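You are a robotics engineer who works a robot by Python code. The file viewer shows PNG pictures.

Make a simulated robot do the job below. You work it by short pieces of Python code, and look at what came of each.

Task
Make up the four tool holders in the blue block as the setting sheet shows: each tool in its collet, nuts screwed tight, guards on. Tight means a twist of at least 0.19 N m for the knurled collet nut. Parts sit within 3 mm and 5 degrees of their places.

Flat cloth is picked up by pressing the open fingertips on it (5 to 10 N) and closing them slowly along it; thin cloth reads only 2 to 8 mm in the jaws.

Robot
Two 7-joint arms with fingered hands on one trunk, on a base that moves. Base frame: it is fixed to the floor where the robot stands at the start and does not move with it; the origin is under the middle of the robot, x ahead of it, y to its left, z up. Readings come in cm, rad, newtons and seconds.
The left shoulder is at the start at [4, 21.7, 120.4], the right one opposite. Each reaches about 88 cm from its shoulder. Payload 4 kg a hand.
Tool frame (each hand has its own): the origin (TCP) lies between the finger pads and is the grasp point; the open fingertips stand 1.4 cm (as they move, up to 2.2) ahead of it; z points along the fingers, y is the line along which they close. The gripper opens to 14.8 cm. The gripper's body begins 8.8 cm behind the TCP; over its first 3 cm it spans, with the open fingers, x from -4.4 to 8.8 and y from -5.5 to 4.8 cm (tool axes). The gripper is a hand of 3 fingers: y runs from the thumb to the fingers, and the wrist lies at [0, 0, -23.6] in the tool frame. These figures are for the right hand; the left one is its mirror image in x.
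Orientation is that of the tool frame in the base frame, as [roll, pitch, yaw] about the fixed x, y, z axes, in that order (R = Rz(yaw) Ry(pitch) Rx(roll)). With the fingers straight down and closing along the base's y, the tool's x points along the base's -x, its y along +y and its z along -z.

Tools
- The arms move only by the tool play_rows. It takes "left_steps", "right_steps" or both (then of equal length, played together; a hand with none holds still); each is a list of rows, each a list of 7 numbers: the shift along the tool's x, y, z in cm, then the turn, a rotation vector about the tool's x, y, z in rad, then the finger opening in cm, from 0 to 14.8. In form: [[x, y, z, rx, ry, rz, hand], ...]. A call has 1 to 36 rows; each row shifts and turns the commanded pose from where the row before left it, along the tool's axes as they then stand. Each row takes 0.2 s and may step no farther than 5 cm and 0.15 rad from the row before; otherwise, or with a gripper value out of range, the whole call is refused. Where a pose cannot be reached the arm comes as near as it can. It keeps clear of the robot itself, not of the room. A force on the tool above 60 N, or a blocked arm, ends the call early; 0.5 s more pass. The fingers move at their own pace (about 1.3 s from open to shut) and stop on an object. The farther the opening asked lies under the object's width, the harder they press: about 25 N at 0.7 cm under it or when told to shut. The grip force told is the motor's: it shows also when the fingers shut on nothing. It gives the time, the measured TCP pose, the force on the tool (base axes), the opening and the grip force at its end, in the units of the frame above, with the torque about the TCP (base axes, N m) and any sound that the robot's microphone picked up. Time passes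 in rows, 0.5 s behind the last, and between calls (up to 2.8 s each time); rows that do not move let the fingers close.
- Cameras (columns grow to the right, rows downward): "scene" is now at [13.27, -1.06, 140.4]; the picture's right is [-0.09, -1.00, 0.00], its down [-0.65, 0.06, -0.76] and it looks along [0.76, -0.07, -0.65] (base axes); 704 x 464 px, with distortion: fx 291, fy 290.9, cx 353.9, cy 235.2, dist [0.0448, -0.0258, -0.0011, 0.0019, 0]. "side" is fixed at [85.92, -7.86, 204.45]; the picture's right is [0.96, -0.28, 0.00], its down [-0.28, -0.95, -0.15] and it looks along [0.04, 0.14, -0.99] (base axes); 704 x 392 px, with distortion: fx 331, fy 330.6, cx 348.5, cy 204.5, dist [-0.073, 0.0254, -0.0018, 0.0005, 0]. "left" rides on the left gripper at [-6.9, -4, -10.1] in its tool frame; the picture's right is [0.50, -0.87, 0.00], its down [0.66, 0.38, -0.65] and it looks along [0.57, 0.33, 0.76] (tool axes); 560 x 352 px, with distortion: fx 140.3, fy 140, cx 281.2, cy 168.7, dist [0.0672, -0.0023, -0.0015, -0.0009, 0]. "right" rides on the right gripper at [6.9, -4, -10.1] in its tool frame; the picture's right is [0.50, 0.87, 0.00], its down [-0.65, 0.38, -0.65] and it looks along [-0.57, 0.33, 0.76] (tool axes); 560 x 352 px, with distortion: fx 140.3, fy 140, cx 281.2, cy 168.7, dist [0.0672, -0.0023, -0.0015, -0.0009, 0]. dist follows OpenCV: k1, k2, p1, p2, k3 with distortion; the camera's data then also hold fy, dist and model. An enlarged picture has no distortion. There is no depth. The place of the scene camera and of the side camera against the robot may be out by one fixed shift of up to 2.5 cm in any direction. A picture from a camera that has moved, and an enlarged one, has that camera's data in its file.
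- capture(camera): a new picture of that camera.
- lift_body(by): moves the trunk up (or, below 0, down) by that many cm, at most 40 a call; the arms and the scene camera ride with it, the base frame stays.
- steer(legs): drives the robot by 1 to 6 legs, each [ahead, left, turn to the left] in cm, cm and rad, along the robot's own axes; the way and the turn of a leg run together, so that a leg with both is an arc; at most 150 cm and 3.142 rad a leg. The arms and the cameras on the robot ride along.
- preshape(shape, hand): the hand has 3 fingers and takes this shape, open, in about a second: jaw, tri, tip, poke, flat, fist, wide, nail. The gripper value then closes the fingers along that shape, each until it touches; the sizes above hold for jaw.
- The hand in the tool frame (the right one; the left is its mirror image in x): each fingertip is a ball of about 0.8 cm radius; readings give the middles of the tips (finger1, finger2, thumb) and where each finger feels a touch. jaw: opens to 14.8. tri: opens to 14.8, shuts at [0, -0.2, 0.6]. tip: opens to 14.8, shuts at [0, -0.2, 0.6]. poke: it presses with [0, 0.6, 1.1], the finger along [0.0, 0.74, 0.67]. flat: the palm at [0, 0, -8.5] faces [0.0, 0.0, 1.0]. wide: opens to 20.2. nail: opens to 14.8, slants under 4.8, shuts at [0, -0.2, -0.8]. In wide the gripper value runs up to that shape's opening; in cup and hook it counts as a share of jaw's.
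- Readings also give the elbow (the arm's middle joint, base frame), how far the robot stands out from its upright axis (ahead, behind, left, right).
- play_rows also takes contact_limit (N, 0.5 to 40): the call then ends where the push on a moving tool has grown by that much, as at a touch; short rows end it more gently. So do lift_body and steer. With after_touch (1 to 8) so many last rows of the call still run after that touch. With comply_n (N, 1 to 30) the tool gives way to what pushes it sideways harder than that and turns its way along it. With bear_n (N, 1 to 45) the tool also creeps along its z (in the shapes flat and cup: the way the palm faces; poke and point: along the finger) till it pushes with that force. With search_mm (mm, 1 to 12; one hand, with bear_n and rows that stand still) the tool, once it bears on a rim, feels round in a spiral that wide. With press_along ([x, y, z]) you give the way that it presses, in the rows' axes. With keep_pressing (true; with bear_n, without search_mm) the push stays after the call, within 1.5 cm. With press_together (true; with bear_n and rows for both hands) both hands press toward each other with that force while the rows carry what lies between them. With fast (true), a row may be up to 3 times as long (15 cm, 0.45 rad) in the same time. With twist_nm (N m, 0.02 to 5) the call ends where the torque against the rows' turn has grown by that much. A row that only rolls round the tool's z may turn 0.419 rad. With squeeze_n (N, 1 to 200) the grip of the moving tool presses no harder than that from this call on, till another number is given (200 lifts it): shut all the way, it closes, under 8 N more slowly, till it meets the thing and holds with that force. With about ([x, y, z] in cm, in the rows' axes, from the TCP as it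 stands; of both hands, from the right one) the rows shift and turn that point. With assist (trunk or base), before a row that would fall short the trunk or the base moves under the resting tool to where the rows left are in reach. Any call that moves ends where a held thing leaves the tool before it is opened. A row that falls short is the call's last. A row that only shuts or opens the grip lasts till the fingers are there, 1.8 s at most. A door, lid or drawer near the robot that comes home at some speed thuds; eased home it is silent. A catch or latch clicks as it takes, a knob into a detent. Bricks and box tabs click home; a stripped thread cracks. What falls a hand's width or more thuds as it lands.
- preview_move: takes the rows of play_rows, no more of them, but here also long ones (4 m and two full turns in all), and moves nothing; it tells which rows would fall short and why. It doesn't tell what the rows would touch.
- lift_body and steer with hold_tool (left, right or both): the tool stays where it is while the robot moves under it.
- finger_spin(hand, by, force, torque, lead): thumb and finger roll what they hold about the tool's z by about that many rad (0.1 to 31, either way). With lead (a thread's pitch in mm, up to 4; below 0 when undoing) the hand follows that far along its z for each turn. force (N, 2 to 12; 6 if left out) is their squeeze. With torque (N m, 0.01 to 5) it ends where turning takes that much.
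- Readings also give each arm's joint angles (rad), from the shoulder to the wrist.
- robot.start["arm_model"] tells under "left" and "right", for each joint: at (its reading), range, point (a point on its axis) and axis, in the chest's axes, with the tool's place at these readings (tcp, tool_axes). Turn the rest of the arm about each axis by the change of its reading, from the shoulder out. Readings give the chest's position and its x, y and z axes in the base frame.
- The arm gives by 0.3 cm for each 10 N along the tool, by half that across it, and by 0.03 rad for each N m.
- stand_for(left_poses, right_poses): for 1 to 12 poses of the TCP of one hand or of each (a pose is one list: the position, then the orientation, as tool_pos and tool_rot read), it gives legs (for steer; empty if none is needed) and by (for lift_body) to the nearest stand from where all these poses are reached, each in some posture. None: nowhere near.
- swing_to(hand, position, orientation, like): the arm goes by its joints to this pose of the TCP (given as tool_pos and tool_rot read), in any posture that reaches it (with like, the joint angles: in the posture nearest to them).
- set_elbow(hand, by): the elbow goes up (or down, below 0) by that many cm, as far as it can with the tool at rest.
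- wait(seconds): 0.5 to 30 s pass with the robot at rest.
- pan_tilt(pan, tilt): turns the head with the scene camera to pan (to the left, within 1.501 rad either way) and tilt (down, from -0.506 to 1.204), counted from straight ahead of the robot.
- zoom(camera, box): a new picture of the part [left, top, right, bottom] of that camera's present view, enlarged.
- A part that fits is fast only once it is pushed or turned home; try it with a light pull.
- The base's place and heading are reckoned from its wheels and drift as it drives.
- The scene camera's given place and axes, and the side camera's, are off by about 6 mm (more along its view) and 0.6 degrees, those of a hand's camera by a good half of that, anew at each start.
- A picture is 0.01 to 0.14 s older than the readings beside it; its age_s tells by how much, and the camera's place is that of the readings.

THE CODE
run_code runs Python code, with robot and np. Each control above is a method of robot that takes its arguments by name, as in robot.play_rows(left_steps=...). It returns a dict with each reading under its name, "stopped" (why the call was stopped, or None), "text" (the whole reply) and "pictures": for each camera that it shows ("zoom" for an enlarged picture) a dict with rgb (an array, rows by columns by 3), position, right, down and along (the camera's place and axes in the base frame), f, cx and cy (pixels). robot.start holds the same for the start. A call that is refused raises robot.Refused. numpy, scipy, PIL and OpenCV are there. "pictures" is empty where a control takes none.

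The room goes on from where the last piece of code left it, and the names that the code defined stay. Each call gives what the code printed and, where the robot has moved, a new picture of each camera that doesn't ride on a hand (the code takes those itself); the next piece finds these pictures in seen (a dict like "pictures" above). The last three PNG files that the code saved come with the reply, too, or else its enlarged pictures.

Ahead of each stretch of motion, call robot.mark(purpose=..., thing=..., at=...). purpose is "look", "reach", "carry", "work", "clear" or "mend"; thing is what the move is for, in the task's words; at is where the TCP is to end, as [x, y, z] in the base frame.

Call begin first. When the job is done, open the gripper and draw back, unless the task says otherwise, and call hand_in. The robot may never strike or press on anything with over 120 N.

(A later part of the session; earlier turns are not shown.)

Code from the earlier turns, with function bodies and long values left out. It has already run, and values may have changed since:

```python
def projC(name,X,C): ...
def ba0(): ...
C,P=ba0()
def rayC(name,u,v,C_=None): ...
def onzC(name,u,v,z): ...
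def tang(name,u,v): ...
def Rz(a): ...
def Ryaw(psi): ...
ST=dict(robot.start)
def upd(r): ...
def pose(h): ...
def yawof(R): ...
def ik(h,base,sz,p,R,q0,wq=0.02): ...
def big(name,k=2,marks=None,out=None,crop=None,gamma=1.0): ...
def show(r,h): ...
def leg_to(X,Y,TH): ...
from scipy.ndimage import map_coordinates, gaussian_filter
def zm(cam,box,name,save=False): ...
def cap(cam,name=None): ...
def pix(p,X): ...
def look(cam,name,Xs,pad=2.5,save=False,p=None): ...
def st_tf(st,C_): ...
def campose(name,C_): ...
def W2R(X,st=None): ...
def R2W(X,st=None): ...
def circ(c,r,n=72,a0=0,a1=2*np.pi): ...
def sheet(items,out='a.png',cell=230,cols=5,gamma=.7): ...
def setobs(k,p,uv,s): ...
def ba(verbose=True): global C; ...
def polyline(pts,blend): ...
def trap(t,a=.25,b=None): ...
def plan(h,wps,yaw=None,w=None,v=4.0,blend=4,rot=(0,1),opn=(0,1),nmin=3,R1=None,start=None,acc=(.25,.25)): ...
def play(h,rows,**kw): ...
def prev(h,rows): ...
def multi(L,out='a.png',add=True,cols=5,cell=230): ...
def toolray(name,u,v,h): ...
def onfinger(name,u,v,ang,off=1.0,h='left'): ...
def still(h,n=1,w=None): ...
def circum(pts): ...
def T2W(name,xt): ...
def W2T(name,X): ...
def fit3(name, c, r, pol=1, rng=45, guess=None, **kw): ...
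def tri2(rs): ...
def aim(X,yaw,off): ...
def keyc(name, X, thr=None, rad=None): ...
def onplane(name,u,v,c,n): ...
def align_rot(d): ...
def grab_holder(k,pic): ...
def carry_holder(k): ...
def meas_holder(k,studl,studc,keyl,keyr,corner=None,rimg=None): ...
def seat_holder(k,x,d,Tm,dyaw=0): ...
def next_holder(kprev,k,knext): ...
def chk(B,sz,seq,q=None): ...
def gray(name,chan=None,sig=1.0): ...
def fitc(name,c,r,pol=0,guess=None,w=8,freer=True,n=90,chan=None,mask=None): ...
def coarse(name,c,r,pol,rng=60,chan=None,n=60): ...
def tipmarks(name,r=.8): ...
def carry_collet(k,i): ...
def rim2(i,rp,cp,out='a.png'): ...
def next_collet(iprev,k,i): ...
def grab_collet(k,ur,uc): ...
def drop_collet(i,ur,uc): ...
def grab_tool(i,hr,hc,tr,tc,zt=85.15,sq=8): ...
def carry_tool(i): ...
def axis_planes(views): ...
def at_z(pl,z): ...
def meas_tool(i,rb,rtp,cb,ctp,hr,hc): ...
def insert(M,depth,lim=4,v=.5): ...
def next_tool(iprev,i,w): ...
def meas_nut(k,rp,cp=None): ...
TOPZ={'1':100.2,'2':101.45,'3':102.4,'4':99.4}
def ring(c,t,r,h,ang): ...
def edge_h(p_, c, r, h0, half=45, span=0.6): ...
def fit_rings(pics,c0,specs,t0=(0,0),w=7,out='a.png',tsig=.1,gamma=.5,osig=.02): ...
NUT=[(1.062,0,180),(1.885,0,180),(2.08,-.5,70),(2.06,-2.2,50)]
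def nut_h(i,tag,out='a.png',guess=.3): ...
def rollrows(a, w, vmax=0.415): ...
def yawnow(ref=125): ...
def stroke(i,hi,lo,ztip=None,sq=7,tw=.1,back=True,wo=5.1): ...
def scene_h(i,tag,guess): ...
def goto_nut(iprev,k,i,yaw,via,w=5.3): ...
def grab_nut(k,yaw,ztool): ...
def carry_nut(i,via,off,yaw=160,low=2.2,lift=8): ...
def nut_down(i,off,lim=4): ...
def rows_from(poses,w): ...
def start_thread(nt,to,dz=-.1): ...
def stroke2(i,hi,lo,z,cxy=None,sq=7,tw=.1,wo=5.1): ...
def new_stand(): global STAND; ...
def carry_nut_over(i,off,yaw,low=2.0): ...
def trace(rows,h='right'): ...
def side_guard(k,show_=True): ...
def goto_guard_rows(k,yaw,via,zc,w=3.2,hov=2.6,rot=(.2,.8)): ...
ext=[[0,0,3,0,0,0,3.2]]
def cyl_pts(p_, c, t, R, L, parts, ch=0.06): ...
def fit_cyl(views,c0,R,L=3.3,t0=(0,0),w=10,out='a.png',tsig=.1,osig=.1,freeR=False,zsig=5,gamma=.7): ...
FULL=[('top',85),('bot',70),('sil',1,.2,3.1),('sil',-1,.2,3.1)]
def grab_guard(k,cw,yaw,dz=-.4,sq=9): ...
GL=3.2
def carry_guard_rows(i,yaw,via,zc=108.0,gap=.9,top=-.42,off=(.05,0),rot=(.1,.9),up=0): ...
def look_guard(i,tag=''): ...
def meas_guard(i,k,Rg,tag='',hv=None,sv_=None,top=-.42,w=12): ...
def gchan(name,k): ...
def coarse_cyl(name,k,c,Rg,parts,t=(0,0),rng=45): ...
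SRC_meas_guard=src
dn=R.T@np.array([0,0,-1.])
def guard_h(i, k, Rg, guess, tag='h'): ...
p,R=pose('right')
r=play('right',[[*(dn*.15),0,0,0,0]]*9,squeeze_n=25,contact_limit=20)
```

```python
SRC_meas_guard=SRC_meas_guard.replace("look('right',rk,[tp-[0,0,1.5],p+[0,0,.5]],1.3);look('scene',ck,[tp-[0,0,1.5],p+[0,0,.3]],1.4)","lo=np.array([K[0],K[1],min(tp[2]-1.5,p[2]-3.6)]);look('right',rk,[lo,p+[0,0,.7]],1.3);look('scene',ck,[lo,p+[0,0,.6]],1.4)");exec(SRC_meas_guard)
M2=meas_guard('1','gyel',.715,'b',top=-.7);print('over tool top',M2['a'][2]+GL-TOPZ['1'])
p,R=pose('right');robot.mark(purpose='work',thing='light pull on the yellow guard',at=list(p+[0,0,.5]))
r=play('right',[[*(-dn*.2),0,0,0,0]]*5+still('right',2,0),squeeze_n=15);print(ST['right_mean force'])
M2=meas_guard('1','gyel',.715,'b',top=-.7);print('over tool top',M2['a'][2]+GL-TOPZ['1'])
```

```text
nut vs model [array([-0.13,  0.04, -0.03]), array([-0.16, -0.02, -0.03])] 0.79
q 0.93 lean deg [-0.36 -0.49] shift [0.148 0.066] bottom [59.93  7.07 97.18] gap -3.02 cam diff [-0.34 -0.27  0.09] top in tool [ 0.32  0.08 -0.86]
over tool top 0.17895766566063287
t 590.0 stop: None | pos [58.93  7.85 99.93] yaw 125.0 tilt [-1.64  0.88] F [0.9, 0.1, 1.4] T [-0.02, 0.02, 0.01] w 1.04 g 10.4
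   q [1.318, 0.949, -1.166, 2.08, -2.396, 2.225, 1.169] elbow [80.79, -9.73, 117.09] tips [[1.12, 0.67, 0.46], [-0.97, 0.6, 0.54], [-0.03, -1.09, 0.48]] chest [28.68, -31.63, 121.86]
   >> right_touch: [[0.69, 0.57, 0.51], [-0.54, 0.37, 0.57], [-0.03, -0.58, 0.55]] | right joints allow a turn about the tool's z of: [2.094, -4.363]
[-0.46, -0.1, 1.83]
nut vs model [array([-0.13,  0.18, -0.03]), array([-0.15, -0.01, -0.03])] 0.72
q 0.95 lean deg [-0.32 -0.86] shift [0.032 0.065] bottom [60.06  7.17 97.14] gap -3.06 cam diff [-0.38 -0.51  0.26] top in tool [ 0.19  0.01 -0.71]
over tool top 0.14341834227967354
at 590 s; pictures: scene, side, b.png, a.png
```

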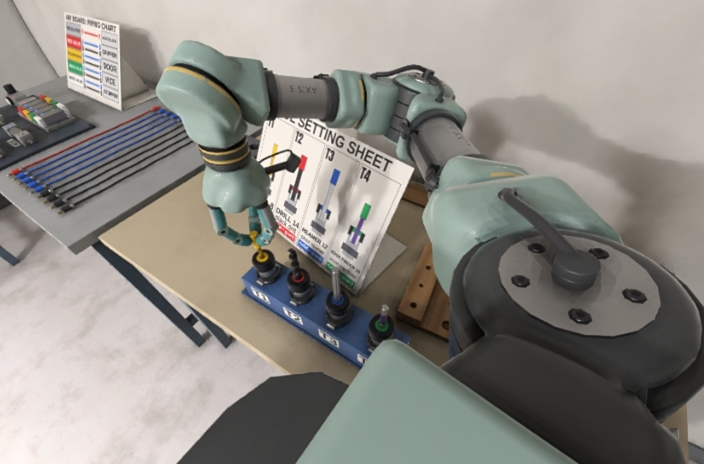

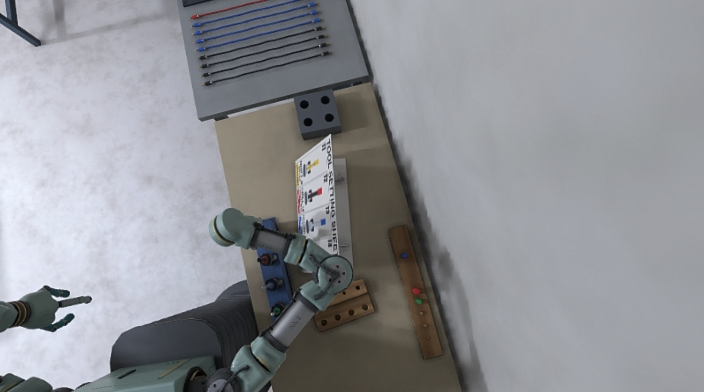

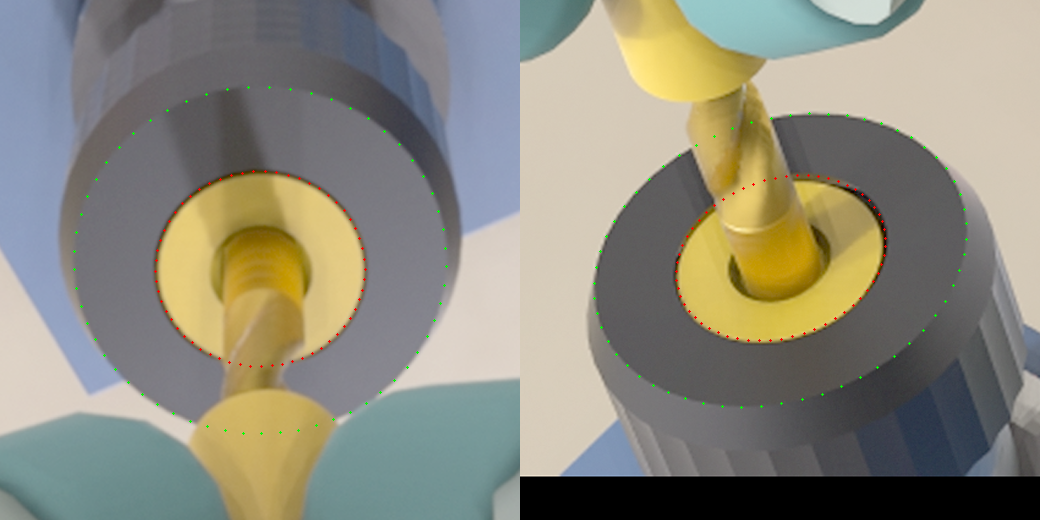

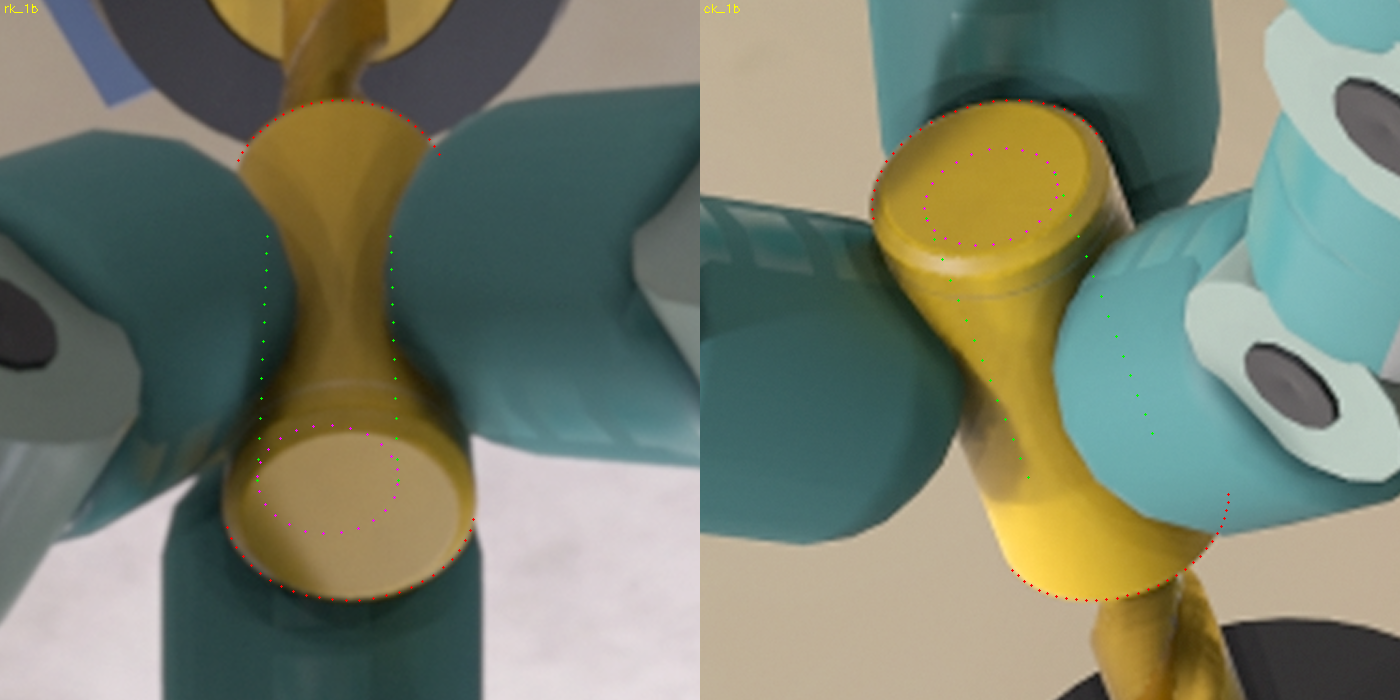

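```python
r=play('right',[[*(-dn*.15),0,0,0,0]]*3+still('right',3,0));print(ST['right_mean force'])
M2=meas_guard('1','gyel',.715,'b',top=-.7);print('over tool top',M2['a'][2]+GL-TOPZ['1'])
```

```text
t 591.3 stop: None | pos [ 58.93   7.83 100.58] yaw 125.0 tilt [-1.64  0.88] F [-0.7, -0.5, 0.0] T [-0.04, 0.03, 0.0] w 0.99 g 10.1
   q [1.33, 0.949, -1.164, 2.084, -2.391, 2.236, 1.168] elbow [80.84, -9.86, 117.31] tips [[1.12, 0.67, 0.46], [-0.97, 0.6, 0.54], [-0.03, -1.09, 0.48]] chest [28.69, -31.6, 121.87]
   >> right_touch: [[0.73, 0.42, 0.53], [-0.6, 0.37, 0.62], [-0.02, -0.51, 0.52]] | right joints allow a turn about the tool's z of: [2.094, -4.363]
[0.04, -0.07, -0.13]
nut vs model [array([ 0.1 ,  0.04, -0.03]), array([-0.16, -0.02, -0.03])] 0.7
q 0.95 lean deg [-0.18 -0.32] shift [-0.044 -0.015] bottom [60.07  7.23 97.48] gap -2.72 cam diff [-0.45 -0.59  0.09] top in tool [ 0.16 -0.12 -0.59]
over tool top 0.4847093254179953
at 591 s; pictures: scene, side, b.png, a.png
```

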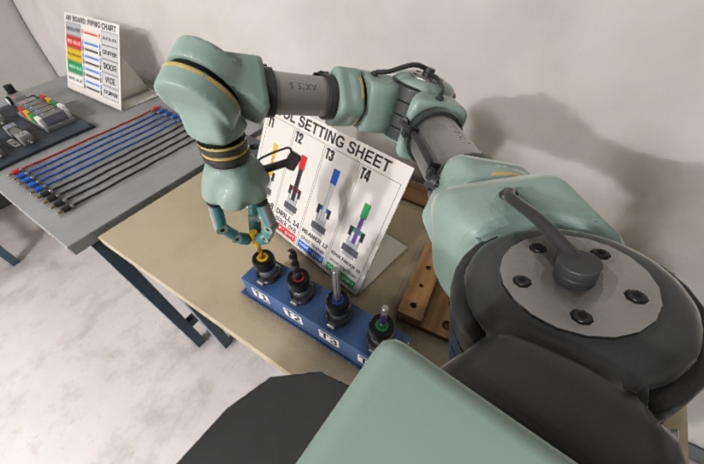

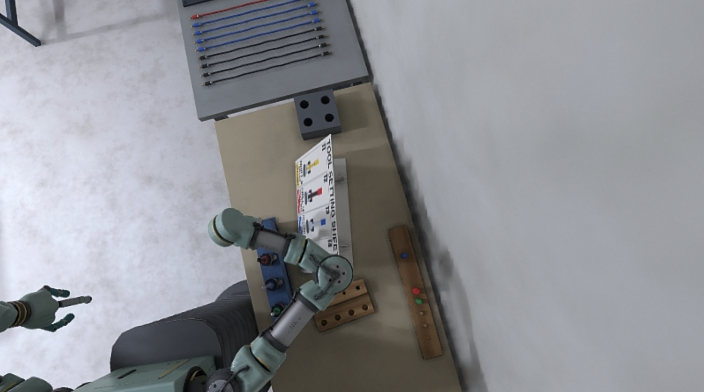

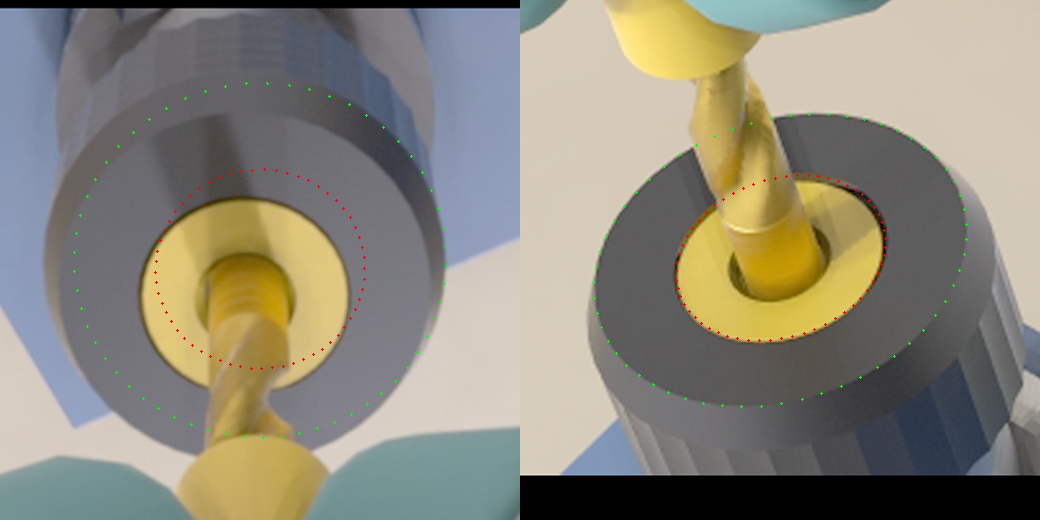

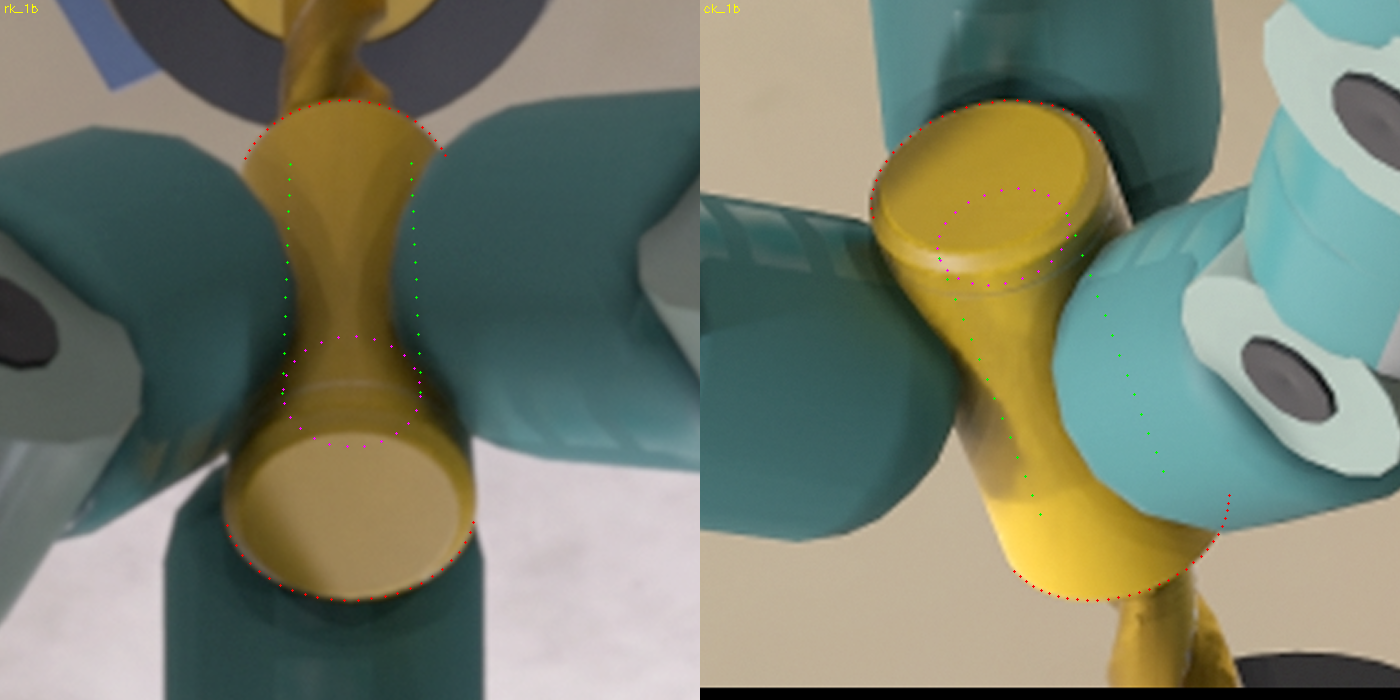

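```python
p,R=pose('right');robot.mark(purpose='carry',thing='yellow guard onto the T1 drill',at=list(p-[0,0,.4]))
play('right',[[*(dn*.2),0,0,0,0]]*2)
p,R=pose('right');robot.mark(purpose='clear',thing='yellow guard on T1',at=[p[0],p[1],106])
play('right',still('right',1,3.3))
guard_h('1','gyel',.715,.2)
rows,tg=goto_guard_rows('gred',45,[[70.5,-10.5,110.5],[88,-22,104]],106,w=3.3,rot=(.15,.88))
t=prev('right',rows+ext);print(np.round(trace(rows),1))
```

```text
t 592.3 stop: None | pos [ 59.12   7.9  100.  ] yaw 125.0 tilt [-1.64  0.88] F [0.9, 0.1, 0.1] T [-0.02, 0.02, -0.03] w 0.99 g 10.6
   q [1.321, 0.949, -1.166, 2.08, -2.395, 2.225, 1.168] elbow [80.74, -9.82, 117.0] tips [[1.12, 0.67, 0.46], [-0.97, 0.6, 0.54], [-0.03, -1.09, 0.48]] chest [28.69, -31.61, 121.87]
   >> right_touch: [[0.73, 0.47, 0.45], [-0.58, 0.46, 0.57], [-0.01, -0.62, 0.54]] | right joints allow a turn about the tool's z of: [2.094, -4.363]
t 593.5 stop: None | pos [ 59.13   7.85 100.01] yaw 125.0 tilt [-1.64  0.88] F [-0.6, -0.8, 0.1] T [0.0, -0.01, -0.03] w 3.36 g 0.1
   q [1.321, 0.951, -1.166, 2.082, -2.395, 2.225, 1.168] elbow [80.77, -10.19, 117.31] tips [[1.98, 1.11, 0.69], [-2.13, 1.23, 0.59], [0.01, -2.41, 0.58]] chest [28.69, -31.61, 121.87]
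   >> right joints allow a turn about the tool's z of: [2.094, -4.363]
guard top over tool top 0.18 off axis 0.01 q 1.0
preview(27 rows): every row is in reach
right fingertips at the last pose, as now bent (base frame): [[103.3, -25.5, 83.1], [106.3, -22.6, 83.1], [107.4, -26.6, 83.1]]
[[ 59.1   7.8 100.3 125. ]
 [ 59.1   7.8 101.1 125. ]
 [ 59.1   7.8 102.5 125. ]
 [ 59.2   7.8 104.4 125. ]
 [ 60.    6.5 106.2 124. ]
 [ 61.5   4.1 106.9 122. ]
 [ 63.3   1.1 107.7 118. ]
 [ 65.4  -2.3 108.5 113. ]
 [ 67.8  -5.8 109.1 108. ]
 [ 70.5  -9.  109.3 103. ]
 [ 73.6 -12.  108.9  98. ]
 [ 76.8 -14.6 108.1  92. ]
 [ 80.2 -16.9 106.9  87. ]
 [ 83.7 -18.9 105.5  82. ]
 [ 87.2 -20.7 103.9  77. ]
 [ 90.8 -22.  102.1  71. ]
 [ 94.4 -23.1 100.1  66. ]
 [ 97.8 -23.7  98.2  61. ]
 [100.8 -24.2  96.4  55. ]
 [103.2 -24.6  94.6  51. ]
 [104.7 -24.8  92.5  47. ]
 [105.3 -24.9  90.5  46. ]
 [105.5 -24.9  88.9  45. ]
 [105.7 -24.9  87.7  45. ]
 [105.8 -24.9  87.   45. ]
 [105.8 -24.9  86.8  45. ]]
at 594 s; pictures: scene, side, a.png
```

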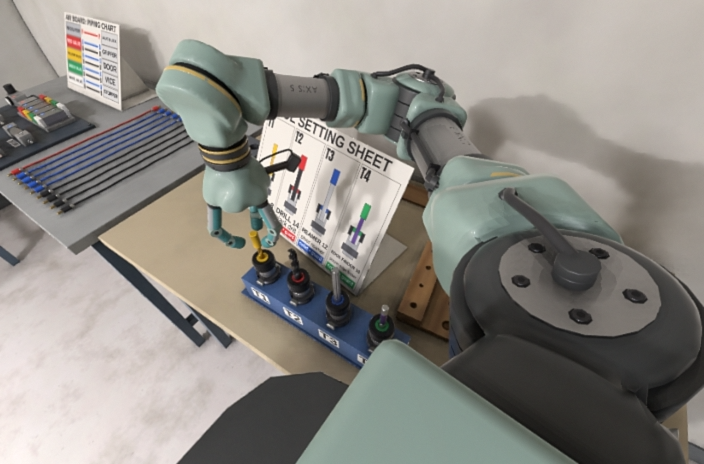

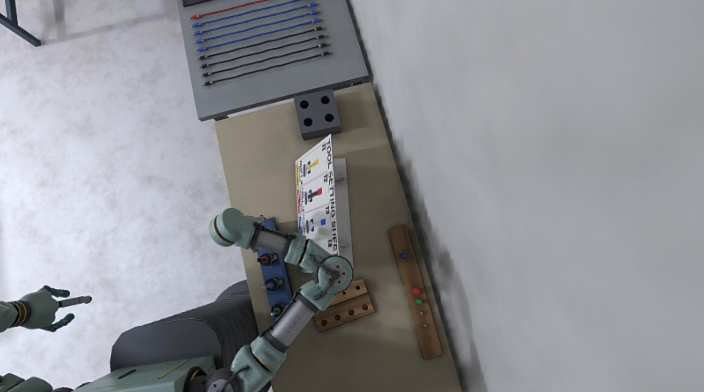

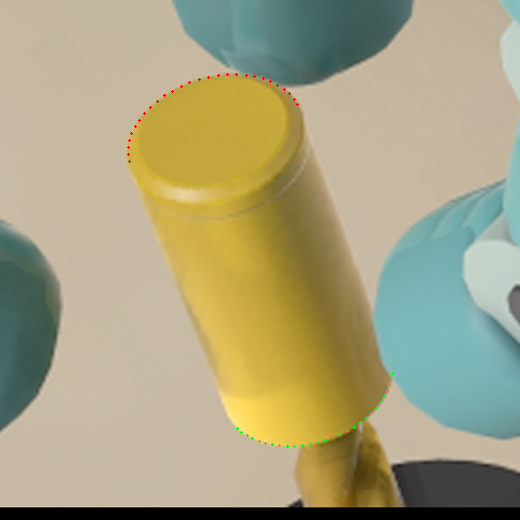

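```python
rows,tg=goto_guard_rows('gred',45,[[70.5,-10.5,111],[87,-24,106]],106,w=3.5,rot=(.15,.88))
assert 'every row is in reach' in prev('right',rows+[[0,0,3,0,0,0,3.5]])
robot.mark(purpose='reach',thing='red guard',at=[tg[0],tg[1],83.8])
play('right',rows)
def loc_guard(k,Rg):
    n=W2R(P[k]);look('right','rg_'+k,[n,n-[0,0,3]],2.8,True)
    c=coarse_cyl('rg_'+k,k,P[k],Rg,FULL,rng=40);F=fit_cyl({'rg_'+k:FULL},onzC('rg_'+k,*projC('rg_'+k,c,C),84.12),Rg,L=GL,w=9,tsig=.002,freeR=True,zsig=.002,out='b.png')
    print('R',round(F['R'],3),'L',round(F['L'],2),'q',round(F['q'],2),'vs model',np.round(F['c'][0]-P[k],2),'in tool',np.round(W2T('rg_'+k,F['c'][0]),2));return F
F=loc_guard('gred',1.01)
```

```text
preview(28 rows): every row is in reach
right fingertips at the last pose, as now bent (base frame): [[103.3, -25.5, 83.1], [106.3, -22.5, 83.1], [107.3, -26.6, 83.1]]
t 600.2 stop: None | pos [105.61 -24.97  86.68] yaw 45.1 tilt [-0.07  0.39] F [-0.2, -0.1, 0.9] T [0.03, -0.01, 0.01] w 3.59 g 0.1
   q [1.81, 1.902, -2.075, 1.223, -1.986, 1.517, 1.148] elbow [85.06, -42.79, 118.51] tips [[2.19, 1.27, 0.62], [-2.2, 1.31, 0.64], [-0.01, -2.49, 0.64]] chest [28.81, -31.98, 121.82]
   >> right joints allow a turn about the tool's z of: [2.269, -4.189]
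R 1.022 L 3.24 q 0.95 vs model [ 0.09  0.05 -0.05] in tool [-0.28 -0.18  2.56]
at 600 s; pictures: scene, side, rg_gred.png, b.png
```

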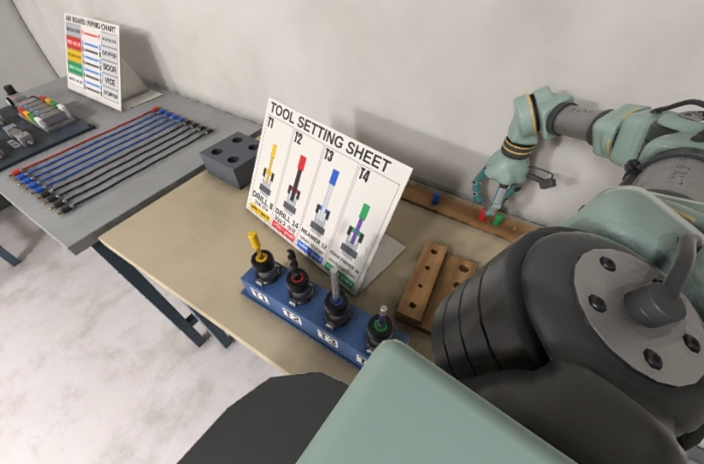

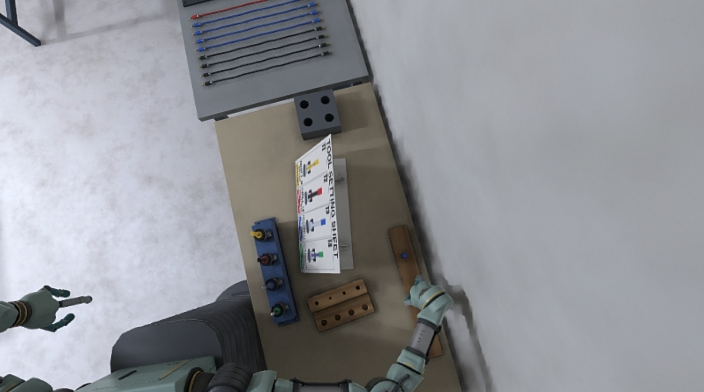

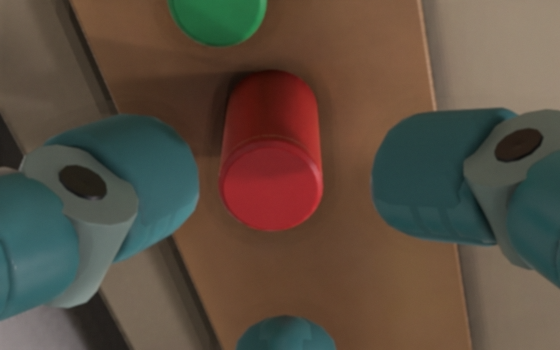

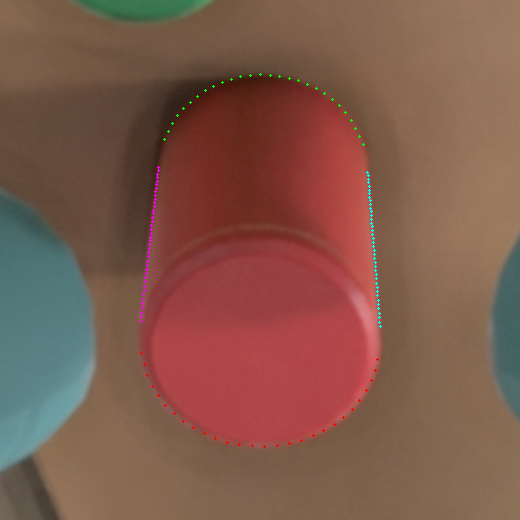

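```python
grab_guard('gred',F['c'][0],45)
assert abs(circum(ST['right_touch'])[1]-1.02)<.2
rows,tg=carry_guard_rows('2',125,[[87,-24,106],[71,-10,111]],zc=109,up=5)
t=prev('right',rows+[[0,0,4,0,0,0,0]]);print(np.round(trace(rows),1))
assert 'every row is in reach' in t
robot.mark(purpose='carry',thing='red guard onto the T2 drill',at=[tg[0],tg[1],101.3])
play('right',rows)
def coarse_ring(name,k,c,r,rng=45,n=60):
    gy,gx=np.gradient(gchan(name,k));uv=projC(name,circ(c,r,n),C);t=np.roll(uv,-1,0)-np.roll(uv,1,0);nn=np.stack([t[:,1],-t[:,0]],1);nn/=np.linalg.norm(nn,axis=1)[:,None]
    if np.mean(np.sum(nn*(uv-uv.mean(0)),1))<0: nn=-nn
    s=np.arange(-rng,rng+1,1.5);D=np.stack(np.meshgrid(s,s),-1).reshape(-1,2);q=uv[None]+D[:,None]
    g=-(map_coordinates(gx,[q[...,1],q[...,0]],order=1)*nn[:,0]+map_coordinates(gy,[q[...,1],q[...,0]],order=1)*nn[:,1])
    sc=(np.sign(g)*np.sqrt(np.abs(g))).mean(1);return onzC(name,*(projC(name,c,C)+D[sc.argmax()]),c[2])
SRC_meas_guard=SRC_meas_guard.replace("cs_,t,q=fit_rings(['rN'+i,'cN'+i],P['K'+i]-[0,0,.03],NUT[:2],w=10,out='b.png',tsig=.002)","ff=[fit_rings([n_],coarse_ring(n_,k,P['K'+i]-[0,0,.03],1.04),NUT[:2],w=6,out=None,tsig=.002) for n_ in['rN'+i,'cN'+i]];cs_=[f[0][0] for f in ff];q=min(f[2] for f in ff)\n    sheet([(n_,'',[projC(n_,circ(c_,r_,60),C) for r_ in(1.062,1.885)]) for n_,c_ in zip(['rN'+i,'cN'+i],cs_)],'b.png',cell=520,gamma=.5)");exec(SRC_meas_guard)
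M=meas_guard('2','gred',1.02)
```

```text
preview(4 rows): every row is in reach
right fingertips at the last pose, as now bent (base frame): [[103.4, -25.4, 83.2], [106.5, -22.3, 83.1], [107.7, -26.5, 83.2]]
t 602.7 stop: None | pos [105.86 -24.79  83.66] yaw 45.2 tilt [ 0.15 -0.23] F [-0.3, 0.0, 0.4] T [0.0, -0.01, -0.01] w 1.83 g 9.1
   q [1.925, 1.876, -2.26, 1.162, -1.941, 1.426, 1.164] elbow [85.25, -41.19, 117.19] tips [[1.37, 0.74, 0.48], [-1.32, 0.74, 0.56], [0.04, -1.66, 0.48]] chest [28.79, -31.93, 122.01]
   >> right_touch: [[0.96, 0.55, 0.48], [-0.86, 0.42, 0.62], [-0.21, -0.98, 0.51]] | right joints allow a turn about the tool's z of: [1.92, -4.189]
(array([0.08, 0.01]), 1.03)
preview(26 rows): every row is in reach
right fingertips at the last pose, as now bent (base frame): [[59.2, -1.9, 100.8], [57.7, 0.2, 100.7], [60.5, 0.5, 100.8]]
[[105.9 -24.8  83.9  45. ]
 [105.9 -24.8  84.8  45. ]
 [105.9 -24.8  86.1  45. ]
 [105.6 -24.8  88.   47. ]
 [104.3 -24.7  90.1  49. ]
 [102.1 -24.6  92.1  53. ]
 [ 99.5 -24.5  94.5  58. ]
 [ 96.5 -24.4  97.3  63. ]
 [ 93.5 -24.2 100.   68. ]
 [ 90.3 -23.7 102.6  73. ]
 [ 87.1 -22.5 104.8  78. ]
 [ 83.8 -20.7 106.6  83. ]
 [ 80.7 -18.5 107.9  88. ]
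 [ 77.7 -15.9 108.9  93. ]
 [ 74.6 -13.2 109.7  98. ]
 [ 71.5 -10.6 110.2 103. ]
 [ 68.4  -8.1 110.3 108. ]
 [ 65.7  -5.9 110.1 113. ]
 [ 63.3  -4.  109.7 117. ]
 [ 61.3  -2.5 109.4 121. ]
 [ 59.8  -1.3 108.6 124. ]
 [ 59.1  -0.8 107.2 125. ]
 [ 59.   -0.7 106.1 125. ]
 [ 59.   -0.7 105.4 125. ]
 [ 59.   -0.7 105.1 125. ]]
t 608.7 stop: None | pos [ 59.11  -0.4  105.39] yaw 124.8 tilt [-0.17  0.09] F [-0.3, 0.3, 0.4] T [0.01, 0.0, -0.02] w 1.88 g 9.1
   q [1.384, 1.04, -1.038, 2.346, -2.311, 2.435, 1.244] elbow [82.54, -12.71, 119.64] tips [[1.37, 0.74, 0.48], [-1.34, 0.7, 0.49], [0.04, -1.66, 0.48]] chest [28.56, -31.78, 121.86]
   >> right_touch: [[0.83, 0.51, 0.41], [-0.91, 0.43, 0.52], [-0.13, -1.12, 0.49]] | right joints allow a turn about the tool's z of: [2.094, -4.538]
nut vs model [array([ 0.15, -0.04, -0.03]), array([ 0.03, -0.06, -0.03])] 0.58
q 0.89 lean deg [0.94 0.72] shift [-0.124 -0.34 ] bottom [ 60.15  -0.98 102.42] gap 0.97 cam diff [-0.26 -0.11  0.12] top in tool [ 0.17 -0.18 -0.4 ]
at 609 s; pictures: scene, side, rh_gred.png, b.png, a.png
```

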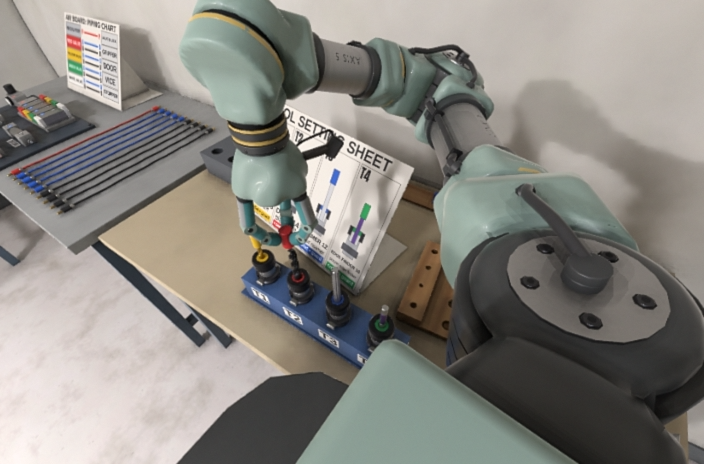

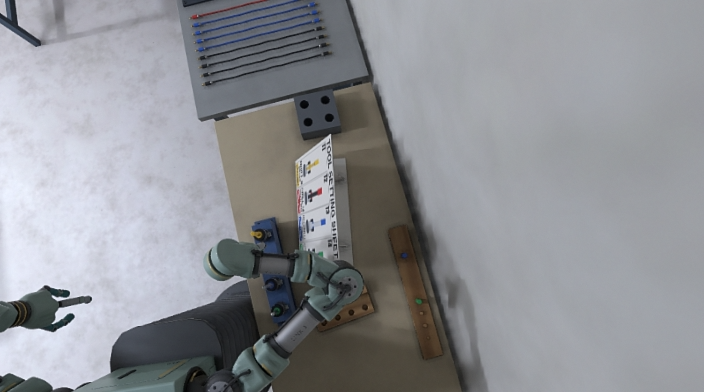

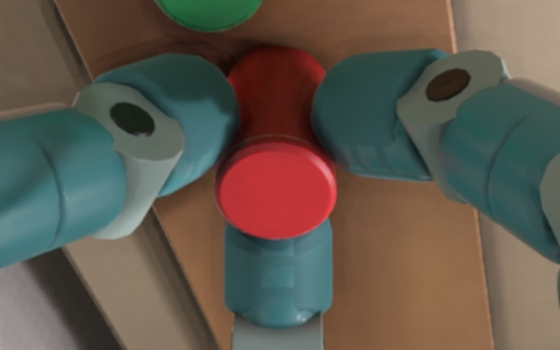

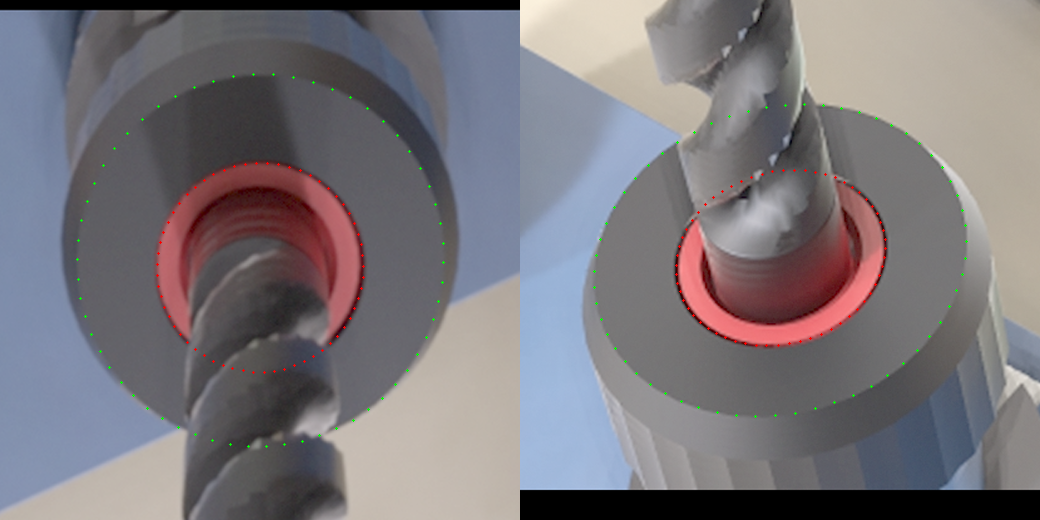

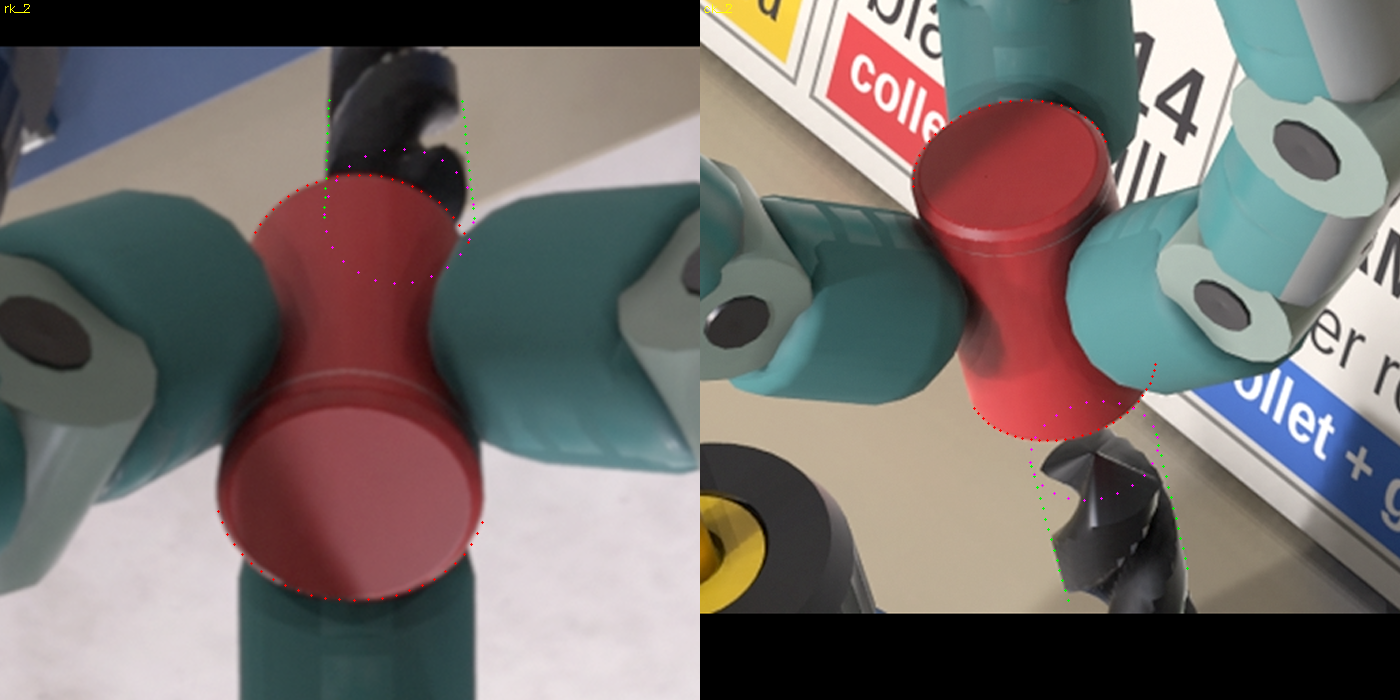

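```python
M['dl']=M['dl']*.96
dep=insert(M,3.45,lim=5,v=.5)
M2=meas_guard('2','gred',1.02,'b',top=-.55);print('over tool top',M2['a'][2]+GL-TOPZ['2'])
```

```text
t 612.0 stop: stopped in row 12 (right hand): the force on the tool changed by as much as was asked; the commanded pose now lies on the row's line, as far along as the tool got | pos [ 58.94  -0.53 101.09] yaw 124.8 tilt [0.7  0.56] F [-0.5, -1.0, 2.4] T [-0.01, 0.02, 0.01] w 1.91 g 9.3
   q [1.271, 1.049, -1.066, 2.395, -2.386, 2.349, 1.306] elbow [82.59, -13.25, 117.28] tips [[1.37, 0.71, 0.45], [-1.34, 0.7, 0.49], [0.04, -1.66, 0.48]] chest [28.56, -31.79, 121.86]
   >> right_touch: [[0.81, 0.43, 0.49], [-0.84, 0.38, 0.55], [-0.13, -1.13, 0.5]] | right joints allow a turn about the tool's z of: [2.094, -4.538] | stopped in row 12 (right hand): the force on the tool changed by as much as was asked; the commanded pose now lies on the row's line, as far along as the tool got
depth in 3.32 xy off [-0.01  0.24]
nut vs model [array([ 0.01,  0.08, -0.03]), array([ 0.02, -0.05, -0.03])] 0.65
q 0.88 lean deg [0.19 0.88] shift [-0.049 -0.056] bottom [60.   -1.24 98.4 ] gap -3.05 cam diff [-0.17 -0.23  0.07] top in tool [ 0.18 -0.12 -0.68]
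over tool top 0.14943041496343312
at 612 s; pictures: scene, side, b.png, a.png
```

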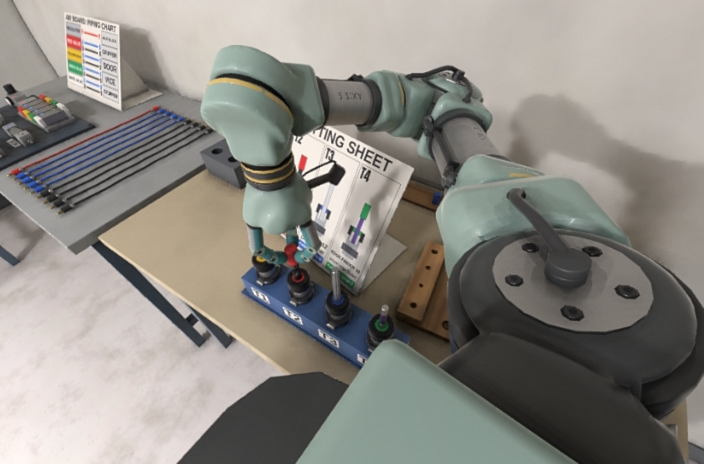

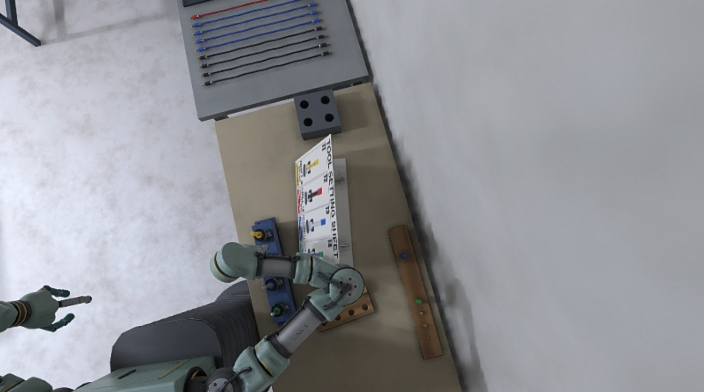

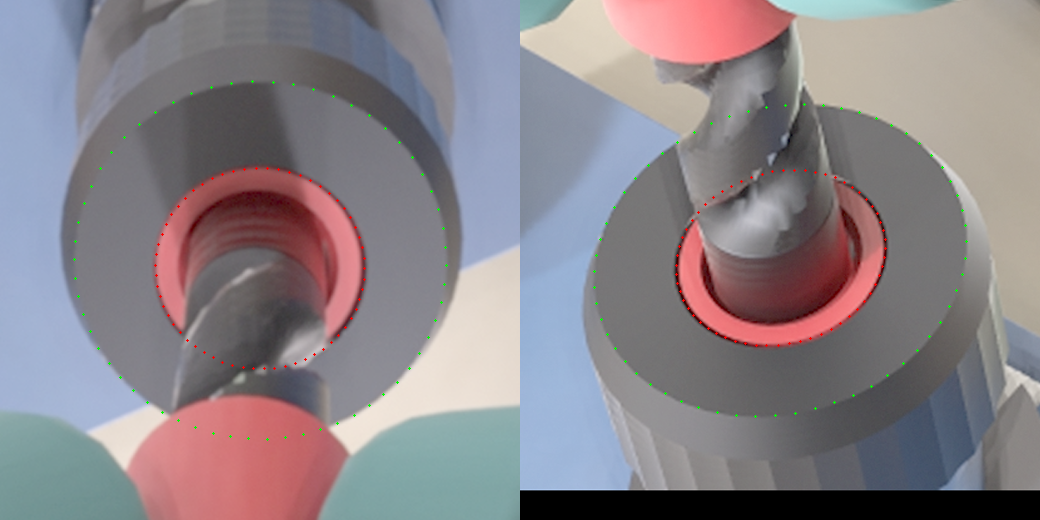

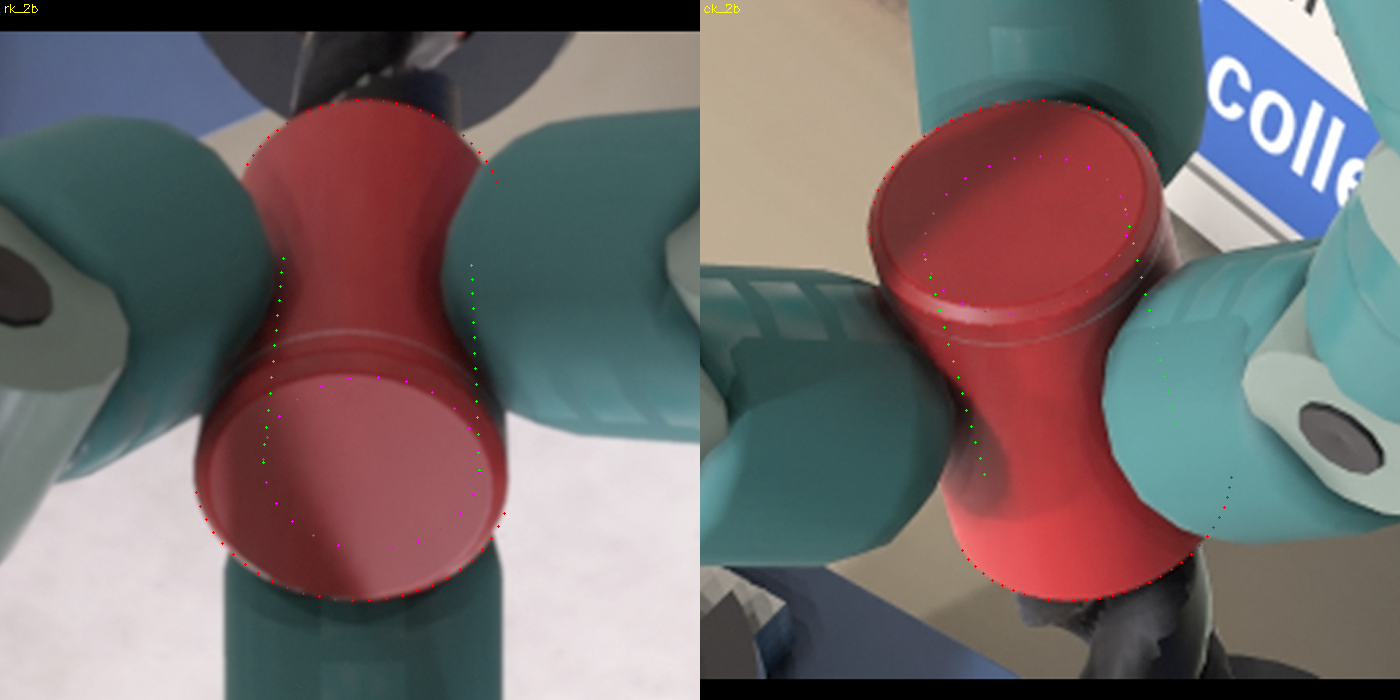

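```python
p,R=pose('right');robot.mark(purpose='clear',thing='red guard on T2',at=[p[0],p[1],107])
play('right',still('right',1,3.5))
guard_h('2','gred',1.02,.2)
rows,tg=goto_guard_rows('gblue',40,[[68,-4,112.5],[98,-12,112.5]],107,w=3.4,rot=(.15,.88))
t=prev('right',rows+[[0,0,3,0,0,0,3.4]]);print(np.round(trace(rows),1))
```

```text
t 613.1 stop: None | pos [ 58.92  -0.58 101.04] yaw 124.8 tilt [0.7  0.56] F [0.0, -0.6, 0.1] T [-0.03, 0.0, -0.01] w 3.53 g 0.0
   q [1.269, 1.049, -1.066, 2.395, -2.386, 2.349, 1.307] elbow [82.59, -13.25, 117.28] tips [[2.21, 1.2, 0.5], [-2.12, 1.18, 0.49], [0.03, -2.55, 0.54]] chest [28.56, -31.79, 121.86]
   >> right joints allow a turn about the tool's z of: [2.094, -4.538]
guard top over tool top 0.26 off axis 0.0 q 0.92
preview(26 rows): every row is in reach
right fingertips at the last pose, as now bent (base frame): [[102.8, -12.4, 83.5], [106.1, -9.6, 83.5], [106.8, -13.8, 83.4]]
[[ 58.9  -0.6 101.3 125. ]
 [ 58.9  -0.6 102.2 125. ]
 [ 58.9  -0.6 103.6 125. ]
 [ 59.   -0.6 105.6 125. ]
 [ 60.2  -1.1 107.7 124. ]
 [ 62.7  -2.  109.3 121. ]
 [ 65.9  -3.1 110.9 116. ]
 [ 69.7  -4.3 111.9 111. ]
 [ 73.8  -5.5 112.4 105. ]
 [ 77.9  -6.6 112.5  99. ]
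 [ 82.   -7.7 112.5  93. ]
 [ 86.1  -8.8 112.5  87. ]
 [ 90.2  -9.9 112.4  82. ]
 [ 94.2 -10.9 111.4  76. ]
 [ 97.6 -11.5 109.1  70. ]
 [100.1 -11.8 105.7  64. ]
 [101.6 -11.8 101.8  58. ]
 [102.7 -11.8  98.4  53. ]
 [103.6 -11.7  95.4  47. ]
 [104.2 -11.7  92.8  43. ]
 [104.6 -11.7  90.6  41. ]
 [104.9 -11.7  88.9  40. ]
 [105.  -11.7  87.7  40. ]
 [105.1 -11.7  87.   40. ]
 [105.2 -11.7  86.8  40. ]]
at 613 s; pictures: scene, side, a.png
```

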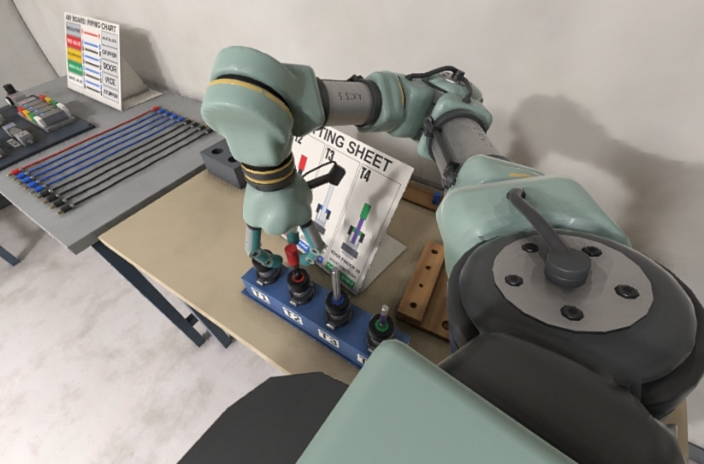

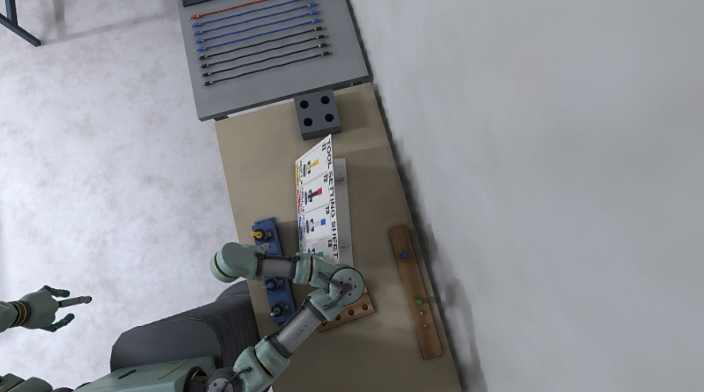

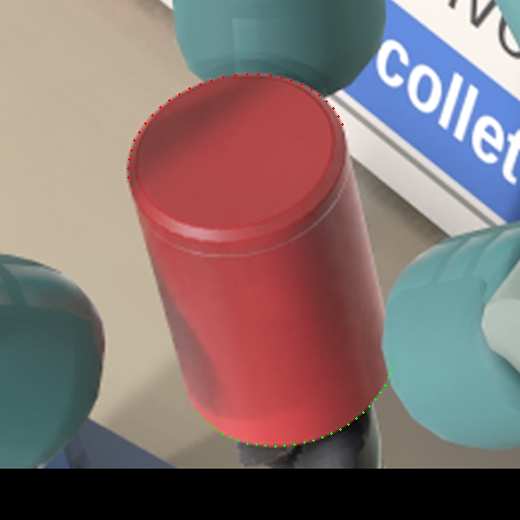

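```python
robot.mark(purpose='reach',thing='blue guard',at=[tg[0],tg[1],83.8])
play('right',rows)
F=loc_guard('gblue',.92)
```

```text
t 619.2 stop: None | pos [105.27 -11.9   86.87] yaw 39.9 tilt [0.32 0.15] F [-0.1, 0.2, -1.5] T [-0.01, -0.01, 0.03] w 3.29 g 0.1
   q [1.176, 1.573, -1.628, 1.073, -1.737, 1.384, 1.412] elbow [87.34, -31.08, 120.7] tips [[2.26, 1.22, 0.61], [-2.07, 1.22, 0.59], [0.03, -2.55, 0.54]] chest [28.69, -31.82, 121.96]
   >> right joints allow a turn about the tool's z of: [1.571, -4.363]
R 0.922 L 3.26 q 0.99 vs model [-0.09  0.15 -0.05] in tool [-0.04  0.34  2.75]
at 619 s; pictures: scene, side, rg_gblue.png, b.png
```

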